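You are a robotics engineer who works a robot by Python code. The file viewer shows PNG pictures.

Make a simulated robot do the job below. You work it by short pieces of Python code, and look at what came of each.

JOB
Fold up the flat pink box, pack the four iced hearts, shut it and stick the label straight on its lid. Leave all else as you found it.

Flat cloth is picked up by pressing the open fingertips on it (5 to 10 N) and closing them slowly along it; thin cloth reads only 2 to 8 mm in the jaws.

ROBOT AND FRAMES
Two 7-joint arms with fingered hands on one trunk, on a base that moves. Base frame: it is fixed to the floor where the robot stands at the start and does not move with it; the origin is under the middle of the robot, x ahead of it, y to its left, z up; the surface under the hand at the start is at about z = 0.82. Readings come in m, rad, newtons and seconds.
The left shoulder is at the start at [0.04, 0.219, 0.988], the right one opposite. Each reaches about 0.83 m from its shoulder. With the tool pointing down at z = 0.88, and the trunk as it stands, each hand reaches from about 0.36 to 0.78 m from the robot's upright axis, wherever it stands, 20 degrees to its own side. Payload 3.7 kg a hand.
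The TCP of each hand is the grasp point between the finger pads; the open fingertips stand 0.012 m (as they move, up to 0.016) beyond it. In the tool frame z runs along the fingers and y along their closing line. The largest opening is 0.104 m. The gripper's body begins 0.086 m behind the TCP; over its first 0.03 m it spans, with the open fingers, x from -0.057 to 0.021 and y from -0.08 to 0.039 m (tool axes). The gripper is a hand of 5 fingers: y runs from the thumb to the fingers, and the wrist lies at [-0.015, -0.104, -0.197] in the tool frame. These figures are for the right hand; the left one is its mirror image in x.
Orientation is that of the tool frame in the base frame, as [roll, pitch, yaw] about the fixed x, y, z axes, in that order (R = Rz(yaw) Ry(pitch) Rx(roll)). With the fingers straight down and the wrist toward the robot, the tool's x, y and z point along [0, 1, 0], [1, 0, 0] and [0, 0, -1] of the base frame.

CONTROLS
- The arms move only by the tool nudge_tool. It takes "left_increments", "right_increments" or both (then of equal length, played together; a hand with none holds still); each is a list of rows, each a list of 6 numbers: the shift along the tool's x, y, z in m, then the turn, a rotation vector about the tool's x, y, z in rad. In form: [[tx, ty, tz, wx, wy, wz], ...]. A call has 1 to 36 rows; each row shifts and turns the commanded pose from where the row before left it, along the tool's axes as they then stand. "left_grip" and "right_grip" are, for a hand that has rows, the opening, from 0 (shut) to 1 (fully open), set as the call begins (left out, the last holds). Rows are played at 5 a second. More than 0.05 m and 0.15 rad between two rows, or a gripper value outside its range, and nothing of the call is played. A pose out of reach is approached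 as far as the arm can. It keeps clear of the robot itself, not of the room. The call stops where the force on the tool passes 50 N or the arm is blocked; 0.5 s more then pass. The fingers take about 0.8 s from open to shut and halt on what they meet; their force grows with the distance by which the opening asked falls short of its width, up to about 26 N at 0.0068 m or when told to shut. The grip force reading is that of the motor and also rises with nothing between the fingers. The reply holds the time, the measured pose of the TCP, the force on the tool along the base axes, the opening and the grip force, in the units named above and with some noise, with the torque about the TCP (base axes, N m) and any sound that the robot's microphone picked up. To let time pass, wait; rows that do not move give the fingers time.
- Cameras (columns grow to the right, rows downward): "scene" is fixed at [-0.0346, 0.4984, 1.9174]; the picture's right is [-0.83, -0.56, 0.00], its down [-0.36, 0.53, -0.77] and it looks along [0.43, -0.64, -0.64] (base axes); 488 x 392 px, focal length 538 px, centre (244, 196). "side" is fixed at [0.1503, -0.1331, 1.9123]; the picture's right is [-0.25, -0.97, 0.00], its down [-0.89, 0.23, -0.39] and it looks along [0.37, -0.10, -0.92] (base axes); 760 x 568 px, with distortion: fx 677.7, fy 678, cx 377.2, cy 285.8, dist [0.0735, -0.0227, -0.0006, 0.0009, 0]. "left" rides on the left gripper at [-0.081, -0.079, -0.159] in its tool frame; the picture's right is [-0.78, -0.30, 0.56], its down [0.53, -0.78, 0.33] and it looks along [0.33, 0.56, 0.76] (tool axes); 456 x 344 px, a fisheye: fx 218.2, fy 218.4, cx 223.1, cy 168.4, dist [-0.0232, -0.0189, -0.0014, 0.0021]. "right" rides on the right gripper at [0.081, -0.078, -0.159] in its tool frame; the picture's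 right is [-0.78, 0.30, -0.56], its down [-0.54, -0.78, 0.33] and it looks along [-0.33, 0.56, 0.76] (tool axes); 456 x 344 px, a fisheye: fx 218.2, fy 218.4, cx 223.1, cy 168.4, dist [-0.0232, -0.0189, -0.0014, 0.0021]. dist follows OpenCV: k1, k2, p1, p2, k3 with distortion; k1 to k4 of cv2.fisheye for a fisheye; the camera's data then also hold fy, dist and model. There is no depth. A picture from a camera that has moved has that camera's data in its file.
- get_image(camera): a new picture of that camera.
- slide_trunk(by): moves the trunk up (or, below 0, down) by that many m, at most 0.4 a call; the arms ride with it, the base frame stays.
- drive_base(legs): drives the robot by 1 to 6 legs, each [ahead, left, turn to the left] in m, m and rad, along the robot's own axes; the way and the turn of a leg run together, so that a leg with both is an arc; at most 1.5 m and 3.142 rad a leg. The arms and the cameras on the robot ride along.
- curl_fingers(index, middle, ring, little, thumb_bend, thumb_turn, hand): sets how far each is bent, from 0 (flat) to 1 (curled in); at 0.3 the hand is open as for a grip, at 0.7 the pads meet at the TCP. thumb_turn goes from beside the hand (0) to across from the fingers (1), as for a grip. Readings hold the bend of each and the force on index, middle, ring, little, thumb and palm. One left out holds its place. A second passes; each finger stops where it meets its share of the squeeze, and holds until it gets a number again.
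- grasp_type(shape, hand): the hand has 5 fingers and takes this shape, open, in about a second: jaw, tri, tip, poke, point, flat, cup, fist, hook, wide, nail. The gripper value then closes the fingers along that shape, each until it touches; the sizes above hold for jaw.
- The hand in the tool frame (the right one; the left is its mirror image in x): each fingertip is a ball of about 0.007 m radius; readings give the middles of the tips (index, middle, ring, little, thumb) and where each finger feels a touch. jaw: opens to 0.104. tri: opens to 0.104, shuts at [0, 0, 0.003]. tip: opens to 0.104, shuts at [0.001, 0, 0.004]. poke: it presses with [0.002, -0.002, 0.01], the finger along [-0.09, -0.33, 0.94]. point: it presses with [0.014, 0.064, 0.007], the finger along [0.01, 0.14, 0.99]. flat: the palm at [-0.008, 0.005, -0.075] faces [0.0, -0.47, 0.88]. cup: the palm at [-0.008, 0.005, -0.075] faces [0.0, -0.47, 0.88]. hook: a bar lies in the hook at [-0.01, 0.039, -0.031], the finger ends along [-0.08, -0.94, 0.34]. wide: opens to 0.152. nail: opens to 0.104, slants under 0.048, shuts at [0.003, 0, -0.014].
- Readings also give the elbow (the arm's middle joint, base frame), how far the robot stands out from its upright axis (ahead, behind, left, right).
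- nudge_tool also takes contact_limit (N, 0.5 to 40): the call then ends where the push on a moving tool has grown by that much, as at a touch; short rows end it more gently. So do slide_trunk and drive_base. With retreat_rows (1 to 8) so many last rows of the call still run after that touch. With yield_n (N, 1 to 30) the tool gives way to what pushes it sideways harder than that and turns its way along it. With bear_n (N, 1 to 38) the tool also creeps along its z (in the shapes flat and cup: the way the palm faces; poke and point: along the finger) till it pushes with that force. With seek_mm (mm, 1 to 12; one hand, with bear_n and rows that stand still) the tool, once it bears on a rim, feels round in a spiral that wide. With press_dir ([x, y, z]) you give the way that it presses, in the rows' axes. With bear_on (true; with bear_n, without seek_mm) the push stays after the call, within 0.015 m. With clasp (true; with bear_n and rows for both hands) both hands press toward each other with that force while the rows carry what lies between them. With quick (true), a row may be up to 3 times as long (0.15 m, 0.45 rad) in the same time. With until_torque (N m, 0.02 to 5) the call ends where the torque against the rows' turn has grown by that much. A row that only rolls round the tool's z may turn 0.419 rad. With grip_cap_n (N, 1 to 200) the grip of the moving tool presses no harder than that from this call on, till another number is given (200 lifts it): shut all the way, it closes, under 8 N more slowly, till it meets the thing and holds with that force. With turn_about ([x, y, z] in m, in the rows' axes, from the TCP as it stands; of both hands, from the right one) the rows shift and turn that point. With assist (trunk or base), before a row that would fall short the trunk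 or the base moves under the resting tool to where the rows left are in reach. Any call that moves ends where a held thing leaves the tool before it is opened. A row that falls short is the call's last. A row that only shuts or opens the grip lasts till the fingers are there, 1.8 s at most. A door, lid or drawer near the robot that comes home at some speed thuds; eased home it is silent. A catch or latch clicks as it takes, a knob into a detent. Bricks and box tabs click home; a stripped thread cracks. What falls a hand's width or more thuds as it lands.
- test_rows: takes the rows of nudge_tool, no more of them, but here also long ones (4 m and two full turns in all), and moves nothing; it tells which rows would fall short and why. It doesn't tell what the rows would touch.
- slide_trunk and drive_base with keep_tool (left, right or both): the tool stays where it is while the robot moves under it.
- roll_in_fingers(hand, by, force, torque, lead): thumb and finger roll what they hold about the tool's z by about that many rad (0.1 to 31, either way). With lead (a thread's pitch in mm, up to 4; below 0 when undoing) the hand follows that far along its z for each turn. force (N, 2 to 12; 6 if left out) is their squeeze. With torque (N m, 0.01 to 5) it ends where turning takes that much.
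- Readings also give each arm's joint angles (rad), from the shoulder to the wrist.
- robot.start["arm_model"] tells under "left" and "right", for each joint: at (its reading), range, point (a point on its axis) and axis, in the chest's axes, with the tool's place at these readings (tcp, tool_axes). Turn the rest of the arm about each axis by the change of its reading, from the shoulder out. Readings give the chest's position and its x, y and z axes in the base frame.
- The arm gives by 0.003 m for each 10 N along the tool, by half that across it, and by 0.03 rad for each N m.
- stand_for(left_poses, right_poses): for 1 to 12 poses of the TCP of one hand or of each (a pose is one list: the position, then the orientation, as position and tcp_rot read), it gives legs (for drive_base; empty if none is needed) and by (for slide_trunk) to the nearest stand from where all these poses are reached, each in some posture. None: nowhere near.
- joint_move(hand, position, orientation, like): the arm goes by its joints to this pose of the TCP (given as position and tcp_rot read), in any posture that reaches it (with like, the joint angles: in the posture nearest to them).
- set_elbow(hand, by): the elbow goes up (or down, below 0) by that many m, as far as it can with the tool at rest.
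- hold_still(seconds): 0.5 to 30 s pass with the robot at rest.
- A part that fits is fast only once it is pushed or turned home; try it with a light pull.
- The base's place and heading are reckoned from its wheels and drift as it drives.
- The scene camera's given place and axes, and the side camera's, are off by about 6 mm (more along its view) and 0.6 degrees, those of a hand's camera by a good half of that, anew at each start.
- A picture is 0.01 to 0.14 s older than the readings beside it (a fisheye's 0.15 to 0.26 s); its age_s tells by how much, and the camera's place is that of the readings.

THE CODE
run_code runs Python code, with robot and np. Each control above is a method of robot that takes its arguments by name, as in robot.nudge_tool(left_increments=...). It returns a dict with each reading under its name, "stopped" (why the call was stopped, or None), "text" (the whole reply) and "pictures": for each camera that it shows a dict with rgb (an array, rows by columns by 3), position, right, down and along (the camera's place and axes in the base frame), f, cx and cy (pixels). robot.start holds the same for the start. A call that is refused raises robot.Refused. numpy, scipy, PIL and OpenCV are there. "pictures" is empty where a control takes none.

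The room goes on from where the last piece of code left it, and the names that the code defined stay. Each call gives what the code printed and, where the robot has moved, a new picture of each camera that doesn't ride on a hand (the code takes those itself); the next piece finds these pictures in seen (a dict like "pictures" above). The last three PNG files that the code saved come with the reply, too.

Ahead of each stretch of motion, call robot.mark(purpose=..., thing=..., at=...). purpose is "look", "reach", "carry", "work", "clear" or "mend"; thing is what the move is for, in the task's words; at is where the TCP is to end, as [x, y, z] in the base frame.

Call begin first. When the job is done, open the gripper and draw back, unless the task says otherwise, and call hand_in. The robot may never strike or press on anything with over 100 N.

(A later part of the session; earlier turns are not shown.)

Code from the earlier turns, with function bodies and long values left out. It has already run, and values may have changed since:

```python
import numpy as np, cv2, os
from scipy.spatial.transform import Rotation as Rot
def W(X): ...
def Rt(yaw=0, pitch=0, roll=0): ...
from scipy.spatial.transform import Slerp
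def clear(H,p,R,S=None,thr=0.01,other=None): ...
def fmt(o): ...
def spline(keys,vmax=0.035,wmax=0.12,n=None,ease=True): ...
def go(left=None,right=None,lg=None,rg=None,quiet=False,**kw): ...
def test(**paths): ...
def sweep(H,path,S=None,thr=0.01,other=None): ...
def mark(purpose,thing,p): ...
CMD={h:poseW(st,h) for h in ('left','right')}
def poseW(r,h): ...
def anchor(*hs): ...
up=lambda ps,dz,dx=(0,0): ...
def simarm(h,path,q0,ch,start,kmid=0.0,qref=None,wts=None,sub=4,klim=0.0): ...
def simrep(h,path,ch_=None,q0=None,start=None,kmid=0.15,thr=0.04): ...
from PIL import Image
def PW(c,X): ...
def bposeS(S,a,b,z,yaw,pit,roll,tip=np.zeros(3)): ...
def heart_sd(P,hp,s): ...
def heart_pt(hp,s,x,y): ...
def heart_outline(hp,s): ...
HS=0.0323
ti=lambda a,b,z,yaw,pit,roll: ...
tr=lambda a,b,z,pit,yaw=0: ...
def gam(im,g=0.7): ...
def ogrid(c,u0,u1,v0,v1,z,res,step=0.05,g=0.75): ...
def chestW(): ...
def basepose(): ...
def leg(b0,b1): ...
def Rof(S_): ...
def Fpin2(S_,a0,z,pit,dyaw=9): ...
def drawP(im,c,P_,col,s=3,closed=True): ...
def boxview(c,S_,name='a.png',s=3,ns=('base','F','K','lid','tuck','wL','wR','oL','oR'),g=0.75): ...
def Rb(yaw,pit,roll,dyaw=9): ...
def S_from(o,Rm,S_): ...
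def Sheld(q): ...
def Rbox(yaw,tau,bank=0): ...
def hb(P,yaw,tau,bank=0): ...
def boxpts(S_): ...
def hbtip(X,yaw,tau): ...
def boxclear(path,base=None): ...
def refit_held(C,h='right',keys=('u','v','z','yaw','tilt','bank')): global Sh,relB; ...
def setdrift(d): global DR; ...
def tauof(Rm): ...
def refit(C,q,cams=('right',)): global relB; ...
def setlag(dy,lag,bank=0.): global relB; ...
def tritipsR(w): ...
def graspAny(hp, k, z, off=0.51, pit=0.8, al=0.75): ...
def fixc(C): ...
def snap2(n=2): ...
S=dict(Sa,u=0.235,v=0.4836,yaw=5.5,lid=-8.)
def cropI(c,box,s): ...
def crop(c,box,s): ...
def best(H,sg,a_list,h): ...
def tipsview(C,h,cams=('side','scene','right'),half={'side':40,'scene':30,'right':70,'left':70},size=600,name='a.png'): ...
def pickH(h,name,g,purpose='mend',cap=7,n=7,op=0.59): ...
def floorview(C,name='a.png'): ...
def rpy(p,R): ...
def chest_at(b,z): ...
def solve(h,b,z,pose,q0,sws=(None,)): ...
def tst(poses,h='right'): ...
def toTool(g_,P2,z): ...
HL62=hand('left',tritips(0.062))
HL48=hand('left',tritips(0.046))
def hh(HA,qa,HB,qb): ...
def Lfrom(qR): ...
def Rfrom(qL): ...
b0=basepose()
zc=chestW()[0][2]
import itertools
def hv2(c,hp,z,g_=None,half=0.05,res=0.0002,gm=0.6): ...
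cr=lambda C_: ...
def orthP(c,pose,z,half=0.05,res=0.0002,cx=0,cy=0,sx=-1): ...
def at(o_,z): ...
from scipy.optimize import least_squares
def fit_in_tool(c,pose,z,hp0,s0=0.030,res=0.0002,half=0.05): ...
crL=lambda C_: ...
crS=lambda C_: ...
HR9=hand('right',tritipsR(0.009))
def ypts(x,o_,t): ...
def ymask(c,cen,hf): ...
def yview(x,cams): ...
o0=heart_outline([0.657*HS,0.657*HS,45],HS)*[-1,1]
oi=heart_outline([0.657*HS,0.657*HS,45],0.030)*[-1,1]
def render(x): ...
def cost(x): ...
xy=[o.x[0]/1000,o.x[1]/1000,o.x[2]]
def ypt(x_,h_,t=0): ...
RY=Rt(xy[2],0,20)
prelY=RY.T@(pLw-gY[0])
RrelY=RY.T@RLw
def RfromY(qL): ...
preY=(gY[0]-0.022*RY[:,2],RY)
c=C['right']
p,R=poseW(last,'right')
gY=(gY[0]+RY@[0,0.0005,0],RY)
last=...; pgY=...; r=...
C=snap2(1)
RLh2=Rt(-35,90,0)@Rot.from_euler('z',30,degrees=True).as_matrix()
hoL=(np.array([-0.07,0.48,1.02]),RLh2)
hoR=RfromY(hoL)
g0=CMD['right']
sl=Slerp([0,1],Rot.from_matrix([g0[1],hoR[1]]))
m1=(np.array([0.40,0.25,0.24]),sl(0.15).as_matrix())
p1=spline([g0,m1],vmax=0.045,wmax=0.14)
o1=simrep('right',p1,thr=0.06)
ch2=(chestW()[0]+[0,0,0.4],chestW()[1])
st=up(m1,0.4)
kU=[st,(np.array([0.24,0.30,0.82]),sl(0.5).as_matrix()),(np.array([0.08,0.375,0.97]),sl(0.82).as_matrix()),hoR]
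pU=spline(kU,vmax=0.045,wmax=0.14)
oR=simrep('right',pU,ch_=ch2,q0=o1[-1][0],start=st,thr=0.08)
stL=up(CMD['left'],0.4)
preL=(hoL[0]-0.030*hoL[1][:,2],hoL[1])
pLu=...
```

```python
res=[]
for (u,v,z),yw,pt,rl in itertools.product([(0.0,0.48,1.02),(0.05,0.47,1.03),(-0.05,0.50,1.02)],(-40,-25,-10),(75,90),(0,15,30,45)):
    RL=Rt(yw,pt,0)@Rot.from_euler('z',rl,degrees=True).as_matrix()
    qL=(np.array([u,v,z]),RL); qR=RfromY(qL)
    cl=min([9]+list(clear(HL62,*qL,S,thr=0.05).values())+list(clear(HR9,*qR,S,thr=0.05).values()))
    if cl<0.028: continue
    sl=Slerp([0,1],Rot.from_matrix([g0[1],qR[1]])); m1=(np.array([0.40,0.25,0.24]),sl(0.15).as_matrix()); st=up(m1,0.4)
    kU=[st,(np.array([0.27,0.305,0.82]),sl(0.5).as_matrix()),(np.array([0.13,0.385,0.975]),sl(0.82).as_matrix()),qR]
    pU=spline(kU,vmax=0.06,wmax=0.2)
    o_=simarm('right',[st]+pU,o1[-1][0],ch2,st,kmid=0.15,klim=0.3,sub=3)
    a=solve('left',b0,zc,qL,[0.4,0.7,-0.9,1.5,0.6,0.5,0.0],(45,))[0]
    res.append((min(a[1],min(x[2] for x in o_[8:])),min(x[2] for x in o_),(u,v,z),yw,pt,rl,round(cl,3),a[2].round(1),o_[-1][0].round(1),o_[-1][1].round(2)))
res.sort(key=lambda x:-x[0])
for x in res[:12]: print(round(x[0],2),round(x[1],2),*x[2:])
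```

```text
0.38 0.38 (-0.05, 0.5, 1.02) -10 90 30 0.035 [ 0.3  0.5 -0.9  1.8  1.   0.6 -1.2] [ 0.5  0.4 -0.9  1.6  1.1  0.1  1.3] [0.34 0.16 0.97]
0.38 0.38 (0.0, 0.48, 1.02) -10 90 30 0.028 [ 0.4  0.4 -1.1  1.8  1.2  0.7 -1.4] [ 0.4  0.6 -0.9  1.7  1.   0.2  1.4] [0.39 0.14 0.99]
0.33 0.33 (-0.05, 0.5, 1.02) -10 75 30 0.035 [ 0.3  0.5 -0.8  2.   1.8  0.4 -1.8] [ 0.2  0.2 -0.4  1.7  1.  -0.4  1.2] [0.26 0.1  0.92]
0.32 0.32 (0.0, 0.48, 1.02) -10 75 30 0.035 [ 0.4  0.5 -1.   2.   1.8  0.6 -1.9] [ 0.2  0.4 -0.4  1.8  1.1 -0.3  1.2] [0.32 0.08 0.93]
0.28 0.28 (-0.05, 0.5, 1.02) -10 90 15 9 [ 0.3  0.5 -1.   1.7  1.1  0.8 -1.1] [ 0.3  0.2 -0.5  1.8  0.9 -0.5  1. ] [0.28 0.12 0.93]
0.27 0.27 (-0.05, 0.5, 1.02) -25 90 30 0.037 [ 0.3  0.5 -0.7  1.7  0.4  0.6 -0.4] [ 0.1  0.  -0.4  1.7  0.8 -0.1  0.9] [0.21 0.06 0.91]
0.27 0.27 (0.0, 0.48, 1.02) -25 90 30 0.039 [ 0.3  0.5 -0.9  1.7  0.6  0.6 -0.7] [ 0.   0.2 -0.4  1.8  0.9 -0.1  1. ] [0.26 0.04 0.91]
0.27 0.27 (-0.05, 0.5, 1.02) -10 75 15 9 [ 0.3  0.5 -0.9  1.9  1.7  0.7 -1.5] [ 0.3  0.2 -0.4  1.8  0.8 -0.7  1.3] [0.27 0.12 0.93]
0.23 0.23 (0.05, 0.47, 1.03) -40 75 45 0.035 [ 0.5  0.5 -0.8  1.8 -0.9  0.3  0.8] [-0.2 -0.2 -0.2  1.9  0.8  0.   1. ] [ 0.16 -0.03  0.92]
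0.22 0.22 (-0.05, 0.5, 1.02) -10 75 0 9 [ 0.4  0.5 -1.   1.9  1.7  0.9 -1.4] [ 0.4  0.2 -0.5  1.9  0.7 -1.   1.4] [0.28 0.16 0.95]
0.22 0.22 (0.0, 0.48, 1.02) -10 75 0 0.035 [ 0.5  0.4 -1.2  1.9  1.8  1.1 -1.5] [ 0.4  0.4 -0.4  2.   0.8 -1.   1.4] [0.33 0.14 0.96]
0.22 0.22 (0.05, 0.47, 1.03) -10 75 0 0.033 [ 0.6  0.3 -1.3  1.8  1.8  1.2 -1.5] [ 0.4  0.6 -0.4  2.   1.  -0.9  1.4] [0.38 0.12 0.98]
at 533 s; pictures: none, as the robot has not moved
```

```python
RLh2=Rt(-14,90,0)@Rot.from_euler('z',28,degrees=True).as_matrix()
hoL=(np.array([-0.05,0.50,1.02]),RLh2); hoR=RfromY(hoL)
print(fmt(clear(HL62,*hoL,S,thr=0.06)),'|',fmt(clear(HR9,*hoR,S,thr=0.06)))
g0=CMD['right']; sl=Slerp([0,1],Rot.from_matrix([g0[1],hoR[1]]))
m1=(np.array([0.40,0.25,0.24]),sl(0.15).as_matrix()); st=up(m1,0.4)
kU=[st,(np.array([0.27,0.305,0.82]),sl(0.5).as_matrix()),(np.array([0.12,0.385,0.985]),sl(0.82).as_matrix()),hoR]
pU=spline(kU,vmax=0.045,wmax=0.14); sweep(HR9,pU,S,thr=0.04)
cl=min(min([9]+list(clear(HR9,*q_,S,thr=0.05).values())) for q_ in pU)
preL=(hoL[0]-0.030*hoL[1][:,2],hoL[1])
oL=simrep('left',spline([stL,preL],n=10),ch_=ch2,start=stL,thr=0.08)
place4=bposeS(S,-0.039,-0.008,0.0144+0.0105,-67,0.7,-6); slL=Slerp([0,1],Rot.from_matrix([hoL[1],place4[1]]))
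kP=[hoL,(np.array([0.03,0.46,1.0]),slL(0.4).as_matrix()),(np.array([0.125,0.432,0.95]),slL(0.88).as_matrix()),up(place4,0.06,(0,-0.012))]
o2=simrep('left',[hoL]+spline(kP,n=18),ch_=ch2,q0=oL[-1][0],start=preL,thr=0.08); print([round(float(x[2]),2) for x in o2])
print(cl)
if cl>0.025 and min(x[2] for x in o2)>0.1:
    mark('mend','yellow iced heart',hoR[0])
    r=go(right=spline([g0,m1],vmax=0.045,wmax=0.14),quiet=True)
    r=robot.slide_trunk(by=0.4); last=r; anchor('left','right'); print(r['stopped'],last['right_finger forces'])
    kU[0]=CMD['right']; pU=spline(kU,vmax=0.045,wmax=0.14)
    pLu=spline([CMD['left'],(np.array([-0.12,0.37,1.005]),Slerp([0,1],Rot.from_matrix([CMD['left'][1],RLh2]))(0.6).as_matrix()),preL],n=len(pU))
    print(min(hh(HR9,a,HL62,b) for a,b in zip(pU,pLu))); test(left=pLu,right=pU)
```

```text
| F/wrist:54 disp/flange:51 disp/little:60 disp/little1:46 disp/palm:45 eFL/wrist:55 iL/wrist:55 label/flange:40 label/little:57 label/little1:44 label/palm:41 label/wrist:51 oL/wrist:53 sL/wrist:54 wL/flange:60
clear(16 rows): label/flange:40@15 wL/little1:40@13 wL/palm:34@13
left margin 0.41@0 links:  | end elbow [-0.294  0.031  0.915] q [-0.02  0.25 -0.41  1.82 -0.01  0.44 -0.31]
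left margin 0.18@18 links:  | end elbow [-0.137  0.252  1.03 ] q [ 0.84 -0.22 -0.96  1.24  0.51 -1.22 -0.05]
[0.62, 0.63, 0.64, 0.58, 0.53, 0.48, 0.45, 0.43, 0.42, 0.43, 0.46, 0.5, 0.55, 0.55, 0.49, 0.43, 0.34, 0.24, 0.18]
0.03356963620646845
t=535.6 stopped=None
  right p [0.3996 0.25   0.2392] ypr [-12.2   0.2   2.2] dcmd [-0.4 -0.  -0.8] F [ 0.3 -0.   0. ] w 0.0062 ff [3.2, 3.8, 0.0, 0.0, 7.1, 0.0] elb [ 0.423 -0.083  0.611] m0.63 sw85
  > right_touch: [[0.0078, 0.004, 0.0032], [-0.0081, 0.0052, 0.0025], -, -, [0.0005, -0.0037, 0.0026]] | right joints allow a turn about the tool's z of: [4.189, -5.411] | stops so far: 1
None [3.9, 3.6, 0.0, 0.0, 7.2, 0.0]
(np.float64(28.3), 'thumb', 'thumb')
test: every row is in reach
left fingertips at the last pose, as now bent (base frame): [[0.463, -0.083, 1.048], [0.47, -0.07, 1.056], [0.434, -0.012, 1.027], [0.433, 0.0, 1.031], [0.481, -0.048, 0.991]]
right fingertips at the last pose, as now bent (base frame): [[0.504, -0.094, 1.014], [0.506, -0.093, 0.998], [0.462, -0.144, 0.972], [0.459, -0.146, 0.96], [0.488, -0.084, 1.006]]
at 541 s; pictures: scene, side
```

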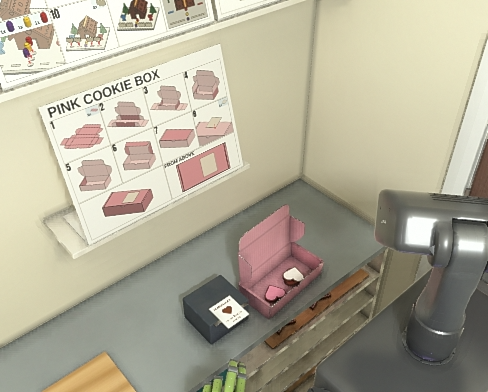

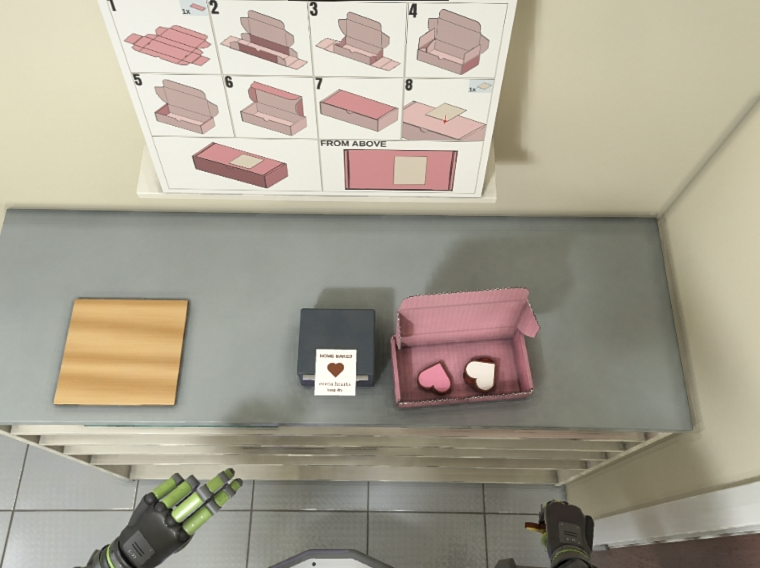

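```python
r=go(left=pLu,right=pU,lg=0.59)
C=snap2(2)
pl=poseW(last,'left'); pr=poseW(last,'right')
print('left in right',pr[1].T@(pl[0]-pr[0]),'want',prelY-0.03*RrelY[:,2],np.degrees(Rot.from_matrix((pr[1]@RrelY).T@pl[1]).as_rotvec()))
# the heart as it sits in the right hand (icing at the thumb's touch)
yT=last['right_touch'][4][1]-0.0008
toR=lambda P_: (P_-pgY[0])@pgY[1]
oiR=toR(ypts(xy,oi,-0.0048)); dy=yT-oiR[:,1].mean(); oiR[:,1]+=dy; obR=toR(ypts(xy,o0,0.0048)); obR[:,1]+=dy; print('dy',dy)
def overlay(C,curves,cen,cams=(('left',45),('right',55),('side',35),('scene',25)),name='a.png',sz=800):
    ims=[]
    for cam,hf in cams:
        c=PW(C[cam],cen[None])[0]; x0,y0=int(c[0]-hf),int(c[1]-hf); k=sz/(2*hf)
        im=gam(np.array(Image.fromarray(C[cam]['rgb']).crop((x0,y0,x0+2*hf,y0+2*hf)).resize((sz,sz),Image.LANCZOS)),0.7).copy()
        pl_=lambda P_,col: cv2.polylines(im,[np.round(((PW(C[cam],P_)-[x0,y0])*k-0.5)*16).astype(np.int32)],True,col,1,cv2.LINE_AA,4)
        for P_,col in curves: pl_(P_,col)
        cp=W(np.array(C[cam]['position']))
        for h_ in ('left','right'):
            q_=poseW(last,h_)
            for t in (q_[0]+np.array(last[h_+'_fingertips'])@q_[1].T)[[0,1,4]]:
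                d=t-cp; e1=np.cross(d,[0.3,0.2,1]); e1/=np.linalg.norm(e1); e2=np.cross(d,e1); e2/=np.linalg.norm(e2); a=np.linspace(0,2*np.pi,30)[:,None]
                pl_(t+0.007*(np.cos(a)*e1+np.sin(a)*e2),(0,255,0) if h_=='left' else (255,0,255))
        ims.append(im)
    Image.fromarray(np.vstack([np.hstack(ims[:2]),np.hstack(ims[2:])]) if len(ims)==4 else np.hstack(ims)).save(name)
overlay(C,[(pr[0]+oiR@pr[1].T,(255,255,0)),(pr[0]+obR@pr[1].T,(0,255,255))],pr[0]+pr[1]@oiR.mean(0))
```

```text
t=545.1 stopped=None
  left p [-0.0583  0.4728  1.0206] ypr [-13.9  89.9 -28. ] dcmd [-1.   1.9  0.6] F [-0.1  0.6 -0.5] w 0.0615 ff [0.0, 0.0, 0.1, 0.1, 0.0, 0.0] elb [-0.23   0.005  0.911] m0.44 sw1
  right p [-0.0347  0.5037  1.0049] ypr [165.5 179.4 -82.6] dcmd [-1.1  1.8 -0.8] F [ 0.   0.3 -0.6] w 0.0062 ff [3.5, 2.9, 0.0, 0.0, 6.5, 0.0] elb [0.298 0.121 0.936] m0.70 sw30
  > right_touch: [[0.0084, 0.0048, 0.0034], [-0.0082, 0.0049, 0.0029], -, -, [0.0002, -0.0049, 0.0032]] | left joints allow a turn about the tool's z of: [0.873, -0.349] | right joints allow a turn about the tool's z of: [2.967, -5.061] | stops so far: 1
left in right [ 0.0136 -0.0356  0.0174] want [ 0.012  -0.0358  0.0172] [ 0.1278 -0.063   0.5813]
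dy 0.0017190364617700252
at 545 s; pictures: scene, side, a.png
```

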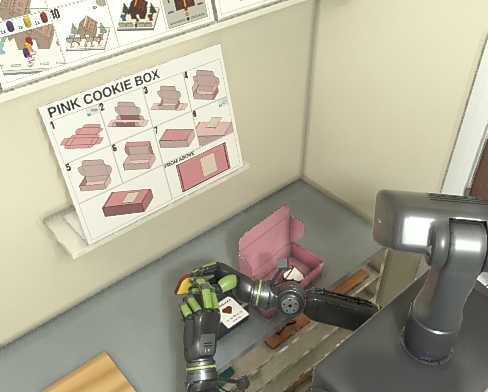

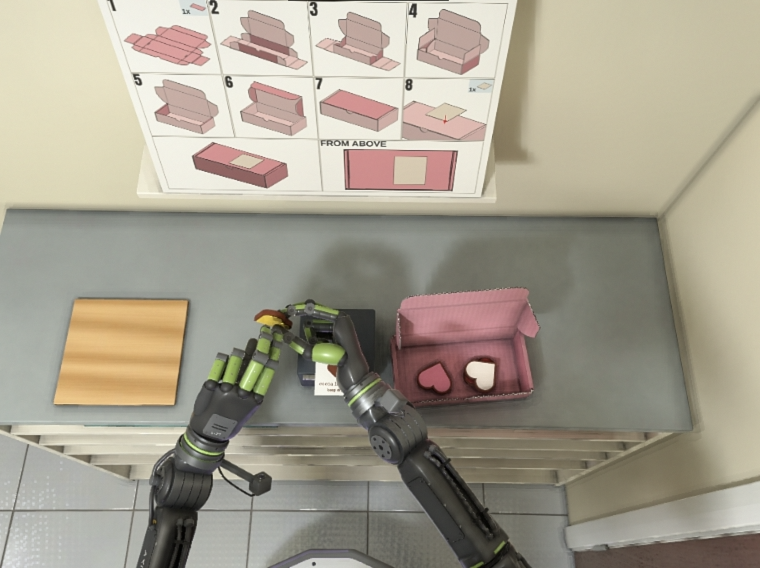

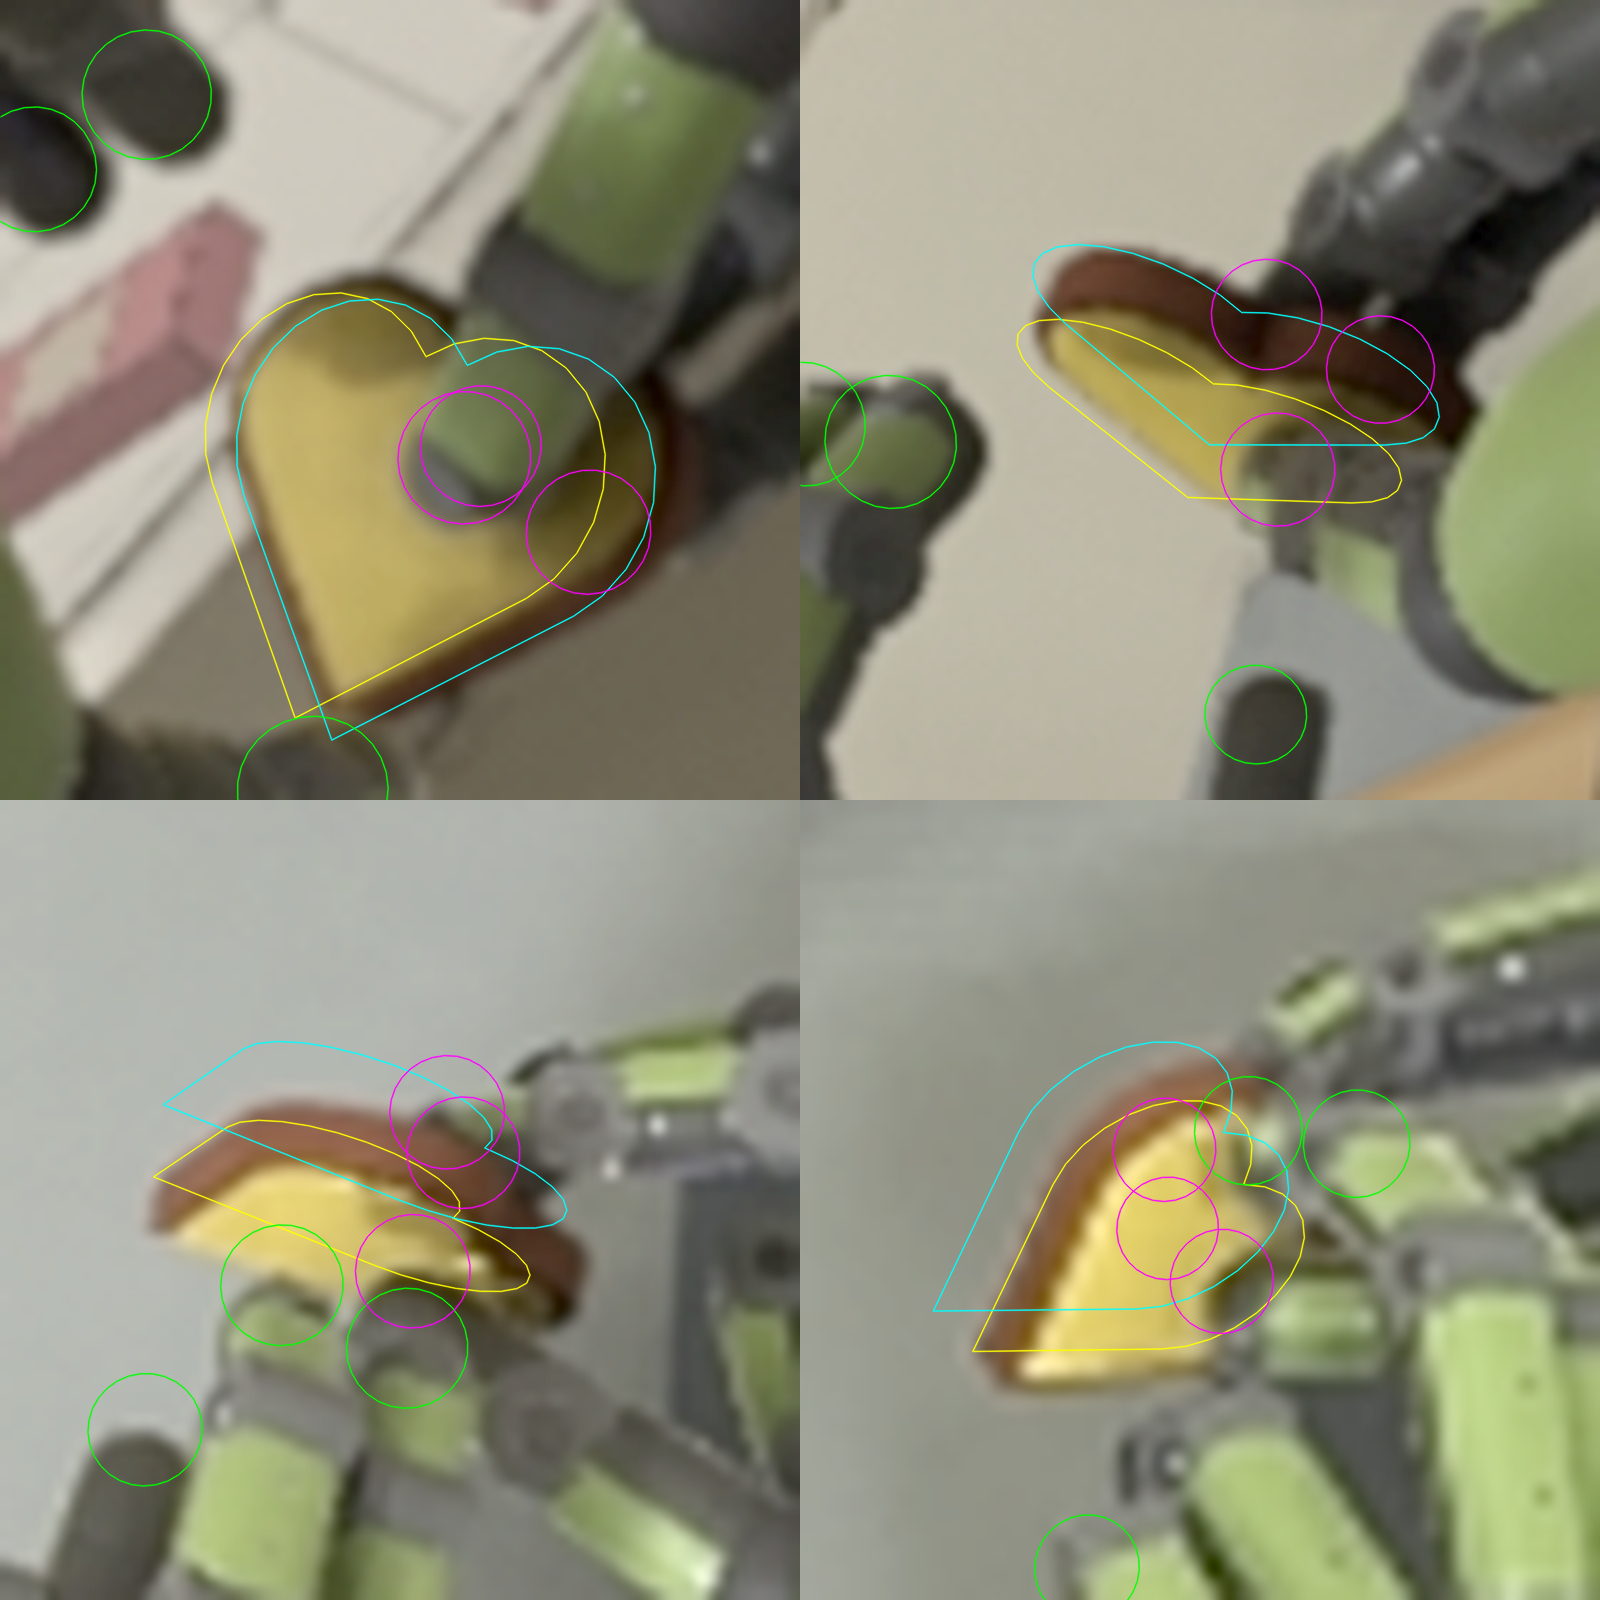

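```python
OL=((pr[0]+oiR@pr[1].T)-pl[0])@pl[1]; zL=OL[:,2].mean(); print('z',zL,OL[:,2].min(),OL[:,2].max())
cen=(pr[0]+pr[1]@(toR(ypt(-0.657*HS,0.657*HS,-0.0048))+[0,dy,0])-pl[0])@pl[1]
hp0=[cen[0]-0.004,cen[1]-0.001,np.degrees(np.arctan2(*(cen[:2]-OL[0,:2])[::-1]))]
res_=0.0002; half=0.05
im=orthP(C['left'],pl,zL,half,res_,hp0[0],hp0[1],sx=1); f=im.astype(float)
m=((f[...,0]>1.02*f[...,1])&(f[...,1]>0.76*f[...,0])&(f[...,2]<0.62*f[...,0])).astype(np.uint8); m=cv2.morphologyEx(m,cv2.MORPH_OPEN,np.ones((7,7),np.uint8))
kk,lab=cv2.connectedComponents(m); m=(lab==np.bincount(lab[lab>0]).argmax()).astype(np.uint8)
cn=max(cv2.findContours(m,cv2.RETR_EXTERNAL,cv2.CHAIN_APPROX_NONE)[0],key=len)[:,0,:].astype(float)
P_=np.stack([hp0[0]-half+cn[:,0]*res_,hp0[1]+half-cn[:,1]*res_],1)
o=least_squares(lambda x: heart_sd(P_,x[:3],x[3])*1000,[*hp0,0.030],x_scale=[.001,.001,1,.001],loss='cauchy',f_scale=0.4); x=o.x; print(np.round(hp0,4),x)
im=gam(im,0.75).copy(); fpx=lambda o_: np.round(np.stack([(o_[:,0]-hp0[0]+half)/res_,(hp0[1]+half-o_[:,1])/res_],1)).astype(np.int32)
cv2.polylines(im,[fpx(heart_outline(x[:3],x[3]))],True,(0,255,255),1)
for nm,xy_ in dict(tip=(0,0),lobe1=(1.5,0.5),lobe2=(0.5,1.5),f1=(0.5,0),f2=(0,0.5)).items(): print(nm,heart_pt(x[:3],HS,*xy_).round(4))
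Image.fromarray(im).resize((900,900)).save('a.png'); print(last['left_fingertips'])
```

```text
z 0.029954729333641458 0.02984809786937808 0.02999568593086467
[ -0.0106  -0.0049 134.4148] [ -0.0108  -0.0045 132.0486   0.0298]
tip [ 0.0093 -0.0268]
lobe1 [-0.0043  0.0224]
lobe2 [-0.0382 -0.0082]
f1 [ 0.0101 -0.0107]
f2 [-0.0068 -0.026 ]
[[-0.0082, 0.0377, 0.0033], [0.0086, 0.0387, 0.0044], [0.025, -0.0067, -0.0543], [0.036, -0.0098, -0.0619], [-0.0001, -0.0386, 0.0036]]
at 545 s; pictures: a.png
```

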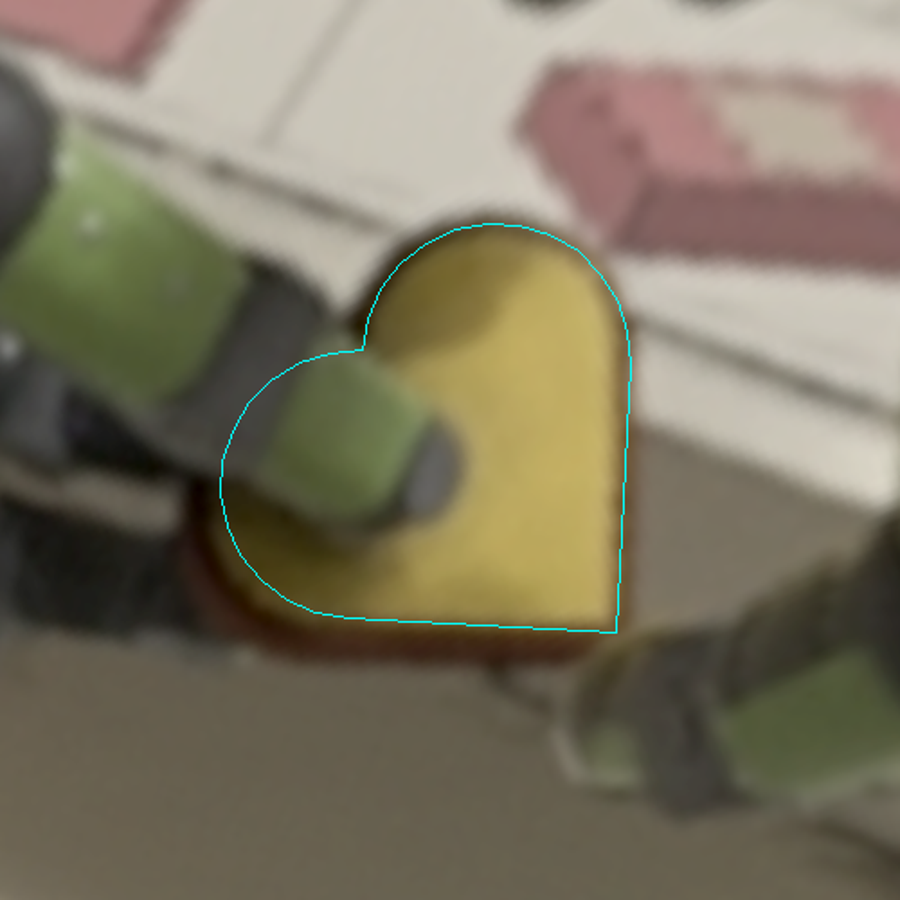

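```python
anchor('left')
tgt=(pl[0]+pl[1]@[-0.0054,-0.0003,zL-0.0012],pl[1]@Rot.from_euler('z',-3,degrees=True).as_matrix())
print(hh(HR9,pr,HL62,tgt),hh(HR9,pr,HL48,tgt))
mark('mend','yellow iced heart',tgt[0])
r=go(left=spline([CMD['left'],tgt],n=4),quiet=True)
pl=poseW(last,'left'); print('err',pl[1].T@(tgt[0]-pl[0]))
if max(last['left_finger forces'])<0.5:
    r=go(left=[tgt]*5,lg=0.0,grip_cap_n=7)
    print(last['left_fingertips'])
C=snap2(1)
pl=poseW(last,'left'); pr=poseW(last,'right')
overlay(C,[],pl[0])
```

```text
(np.float64(16.1), 'middle', 'thumb') (np.float64(11.1), 'middle', 'thumb')
t=546.9 stopped=None
  left p [-0.0478  0.4977  1.0195] ypr [-13.8  90.  -24.7] dcmd [-1.  -1.8  1.7] F [ 0.4 -0.8  0.2] w 0.0615 ff [0.0, 0.0, 0.1, 0.0, 0.0, 0.0] elb [-0.21   0.034  0.907] m0.38 sw-3
  > right_touch: [[0.0076, 0.0055, 0.0023], [-0.0079, 0.0055, 0.003], -, -, [-0.0003, -0.0037, 0.0032]] | left joints allow a turn about the tool's z of: [4.189, -0.175] | stops so far: 1
err [-0.0012 -0.0014  0.002 ]
t=548.7 stopped=None
  left p [-0.048   0.4974  1.0196] ypr [-13.8  90.  -24.7] dcmd [-1.1 -2.2  1.8] F [0. 0. 0.] w 0.042 ff [2.0, 2.1, 0.1, 0.1, 3.8, 0.1] elb [-0.21   0.034  0.907] m0.38 sw-3
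  right p [-0.0334  0.5031  1.0041] ypr [164.4 178.3 -82. ] dcmd [ 0.2  1.2 -1.6] F [ 1.5  0.7 -0.5] w 0.0055 ff [4.0, 3.4, 0.0, 0.0, 6.5, 0.0] elb [0.3   0.12  0.937] m0.71 sw31
  > left_touch: [[-0.0074, 0.023, 0.0064], [0.0055, 0.0232, 0.0063], -, -, [-0.0005, -0.0269, 0.0064]] | right_touch: [[0.0077, 0.0044, 0.0033], [-0.0082, 0.005, 0.0034], -, -, [-0.0002, -0.0041, 0.0033]] | left joints allow a turn about the tool's z of: [4.189, -0.175] | stops so far: 1
[[-0.0083, 0.0276, 0.0038], [0.0081, 0.0275, 0.0037], [0.0258, -0.007, -0.0617], [0.0358, -0.0076, -0.067], [-0.0011, -0.0318, 0.0027]]
at 549 s; pictures: scene, side, a.png
```

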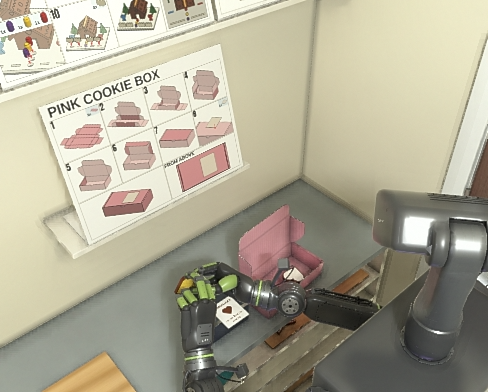

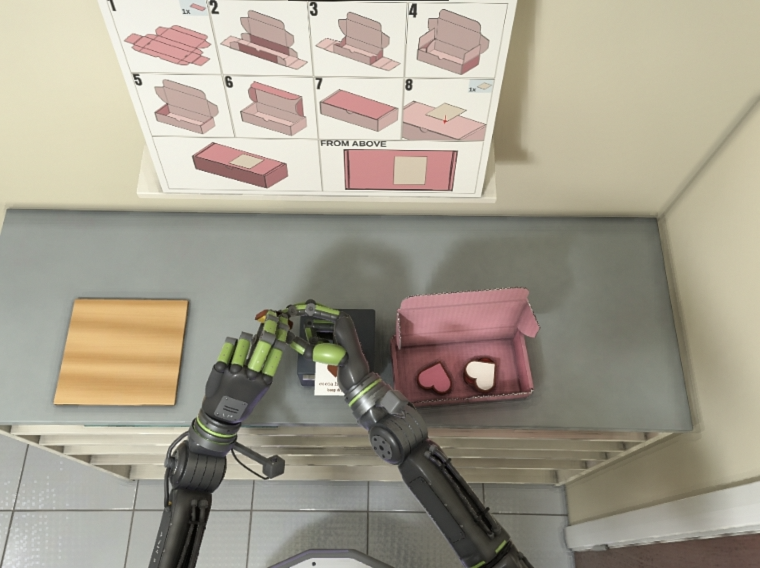

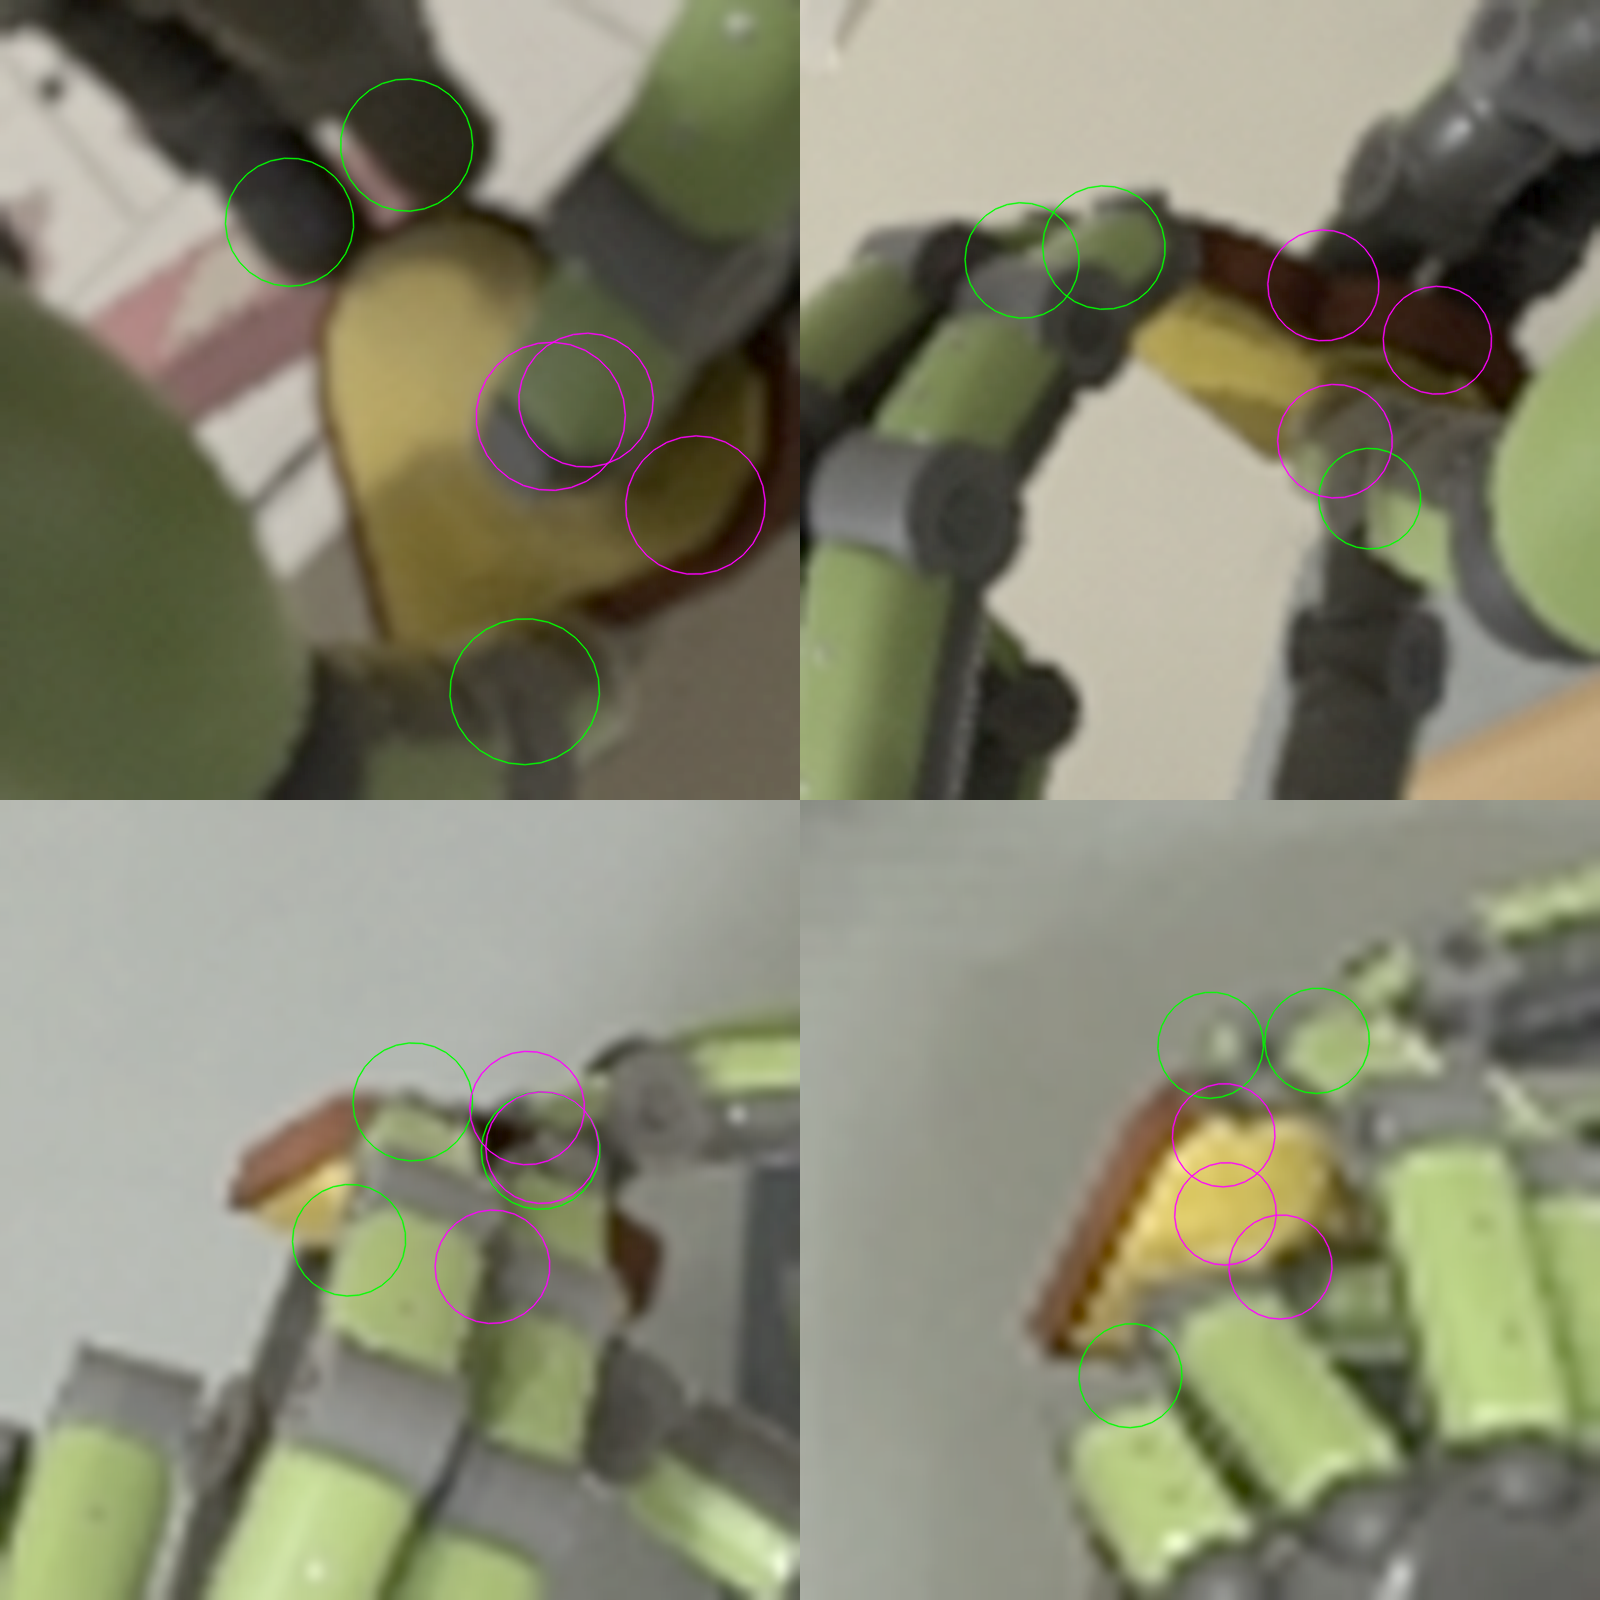

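```python
tgt=(CMD['left'][0]+CMD['left'][1]@[-0.0003,-0.0012,0.0048],CMD['left'][1])
l0=CMD['left']
r=go(left=[l0,l0,tgt,tgt],lg=0.53,quiet=True)
pl2=poseW(last,'left'); print('moved',pl[1].T@(pl2[0]-pl[0]),last['left_finger forces'])
if (pl[1].T@(pl2[0]-pl[0]))[2]>0.003:
    r=go(left=[tgt]*5,lg=0.0,grip_cap_n=7); print(last['left_fingertips'])
C=snap2(1)
overlay(C,[],poseW(last,'left')[0])
```

```text
t=550.4 stopped=None
  left p [-0.047   0.5017  1.0183] ypr [-13.8  90.1 -24.7] dcmd [-1.  -2.6  1.8] F [ 0.2 -0.  -0.3] w 0.0557 ff [0.1, 0.1, 0.0, 0.1, 0.0, 0.0] elb [-0.209  0.035  0.908] m0.37 sw-3
  > right_touch: [[0.0086, 0.005, 0.0029], [-0.0094, 0.0047, 0.0032], -, -, [0.0007, -0.0037, 0.0034]] | left joints allow a turn about the tool's z of: [4.363, -0.175] | stops so far: 1
moved [-0.0005 -0.0012  0.0044] [0.1, 0.1, 0.0, 0.1, 0.0, 0.0]
t=552.1 stopped=None
  left p [-0.047   0.5016  1.0185] ypr [-13.8  90.1 -24.7] dcmd [-1.  -2.7  2. ] F [0.3 0.9 0.9] w 0.0433 ff [3.7, 3.8, 0.0, 0.0, 6.5, 0.0] elb [-0.209  0.035  0.908] m0.37 sw-3
  right p [-0.0337  0.5029  1.0041] ypr [164.4 178.3 -82. ] dcmd [-0.   1.  -1.6] F [-1.2 -0.9 -2.2] w 0.0054 ff [3.6, 2.7, 0.1, 0.1, 6.7, 0.0] elb [0.3   0.12  0.937] m0.71 sw31
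  > left_touch: [[-0.0077, 0.023, 0.0047], [0.0061, 0.0226, 0.004], -, -, [0.0011, -0.0254, 0.0032]] | right_touch: [[0.0083, 0.0054, 0.0032], [-0.0076, 0.0049, 0.004], -, -, [-0.0011, -0.0036, 0.0034]] | left joints allow a turn about the tool's z of: [4.363, -0.175] | stops so far: 1
[[-0.0087, 0.0278, 0.0034], [0.0091, 0.0281, 0.004], [0.0245, -0.0067, -0.0625], [0.0359, -0.0067, -0.067], [0.0007, -0.0325, 0.0029]]
at 552 s; pictures: scene, side, a.png
```

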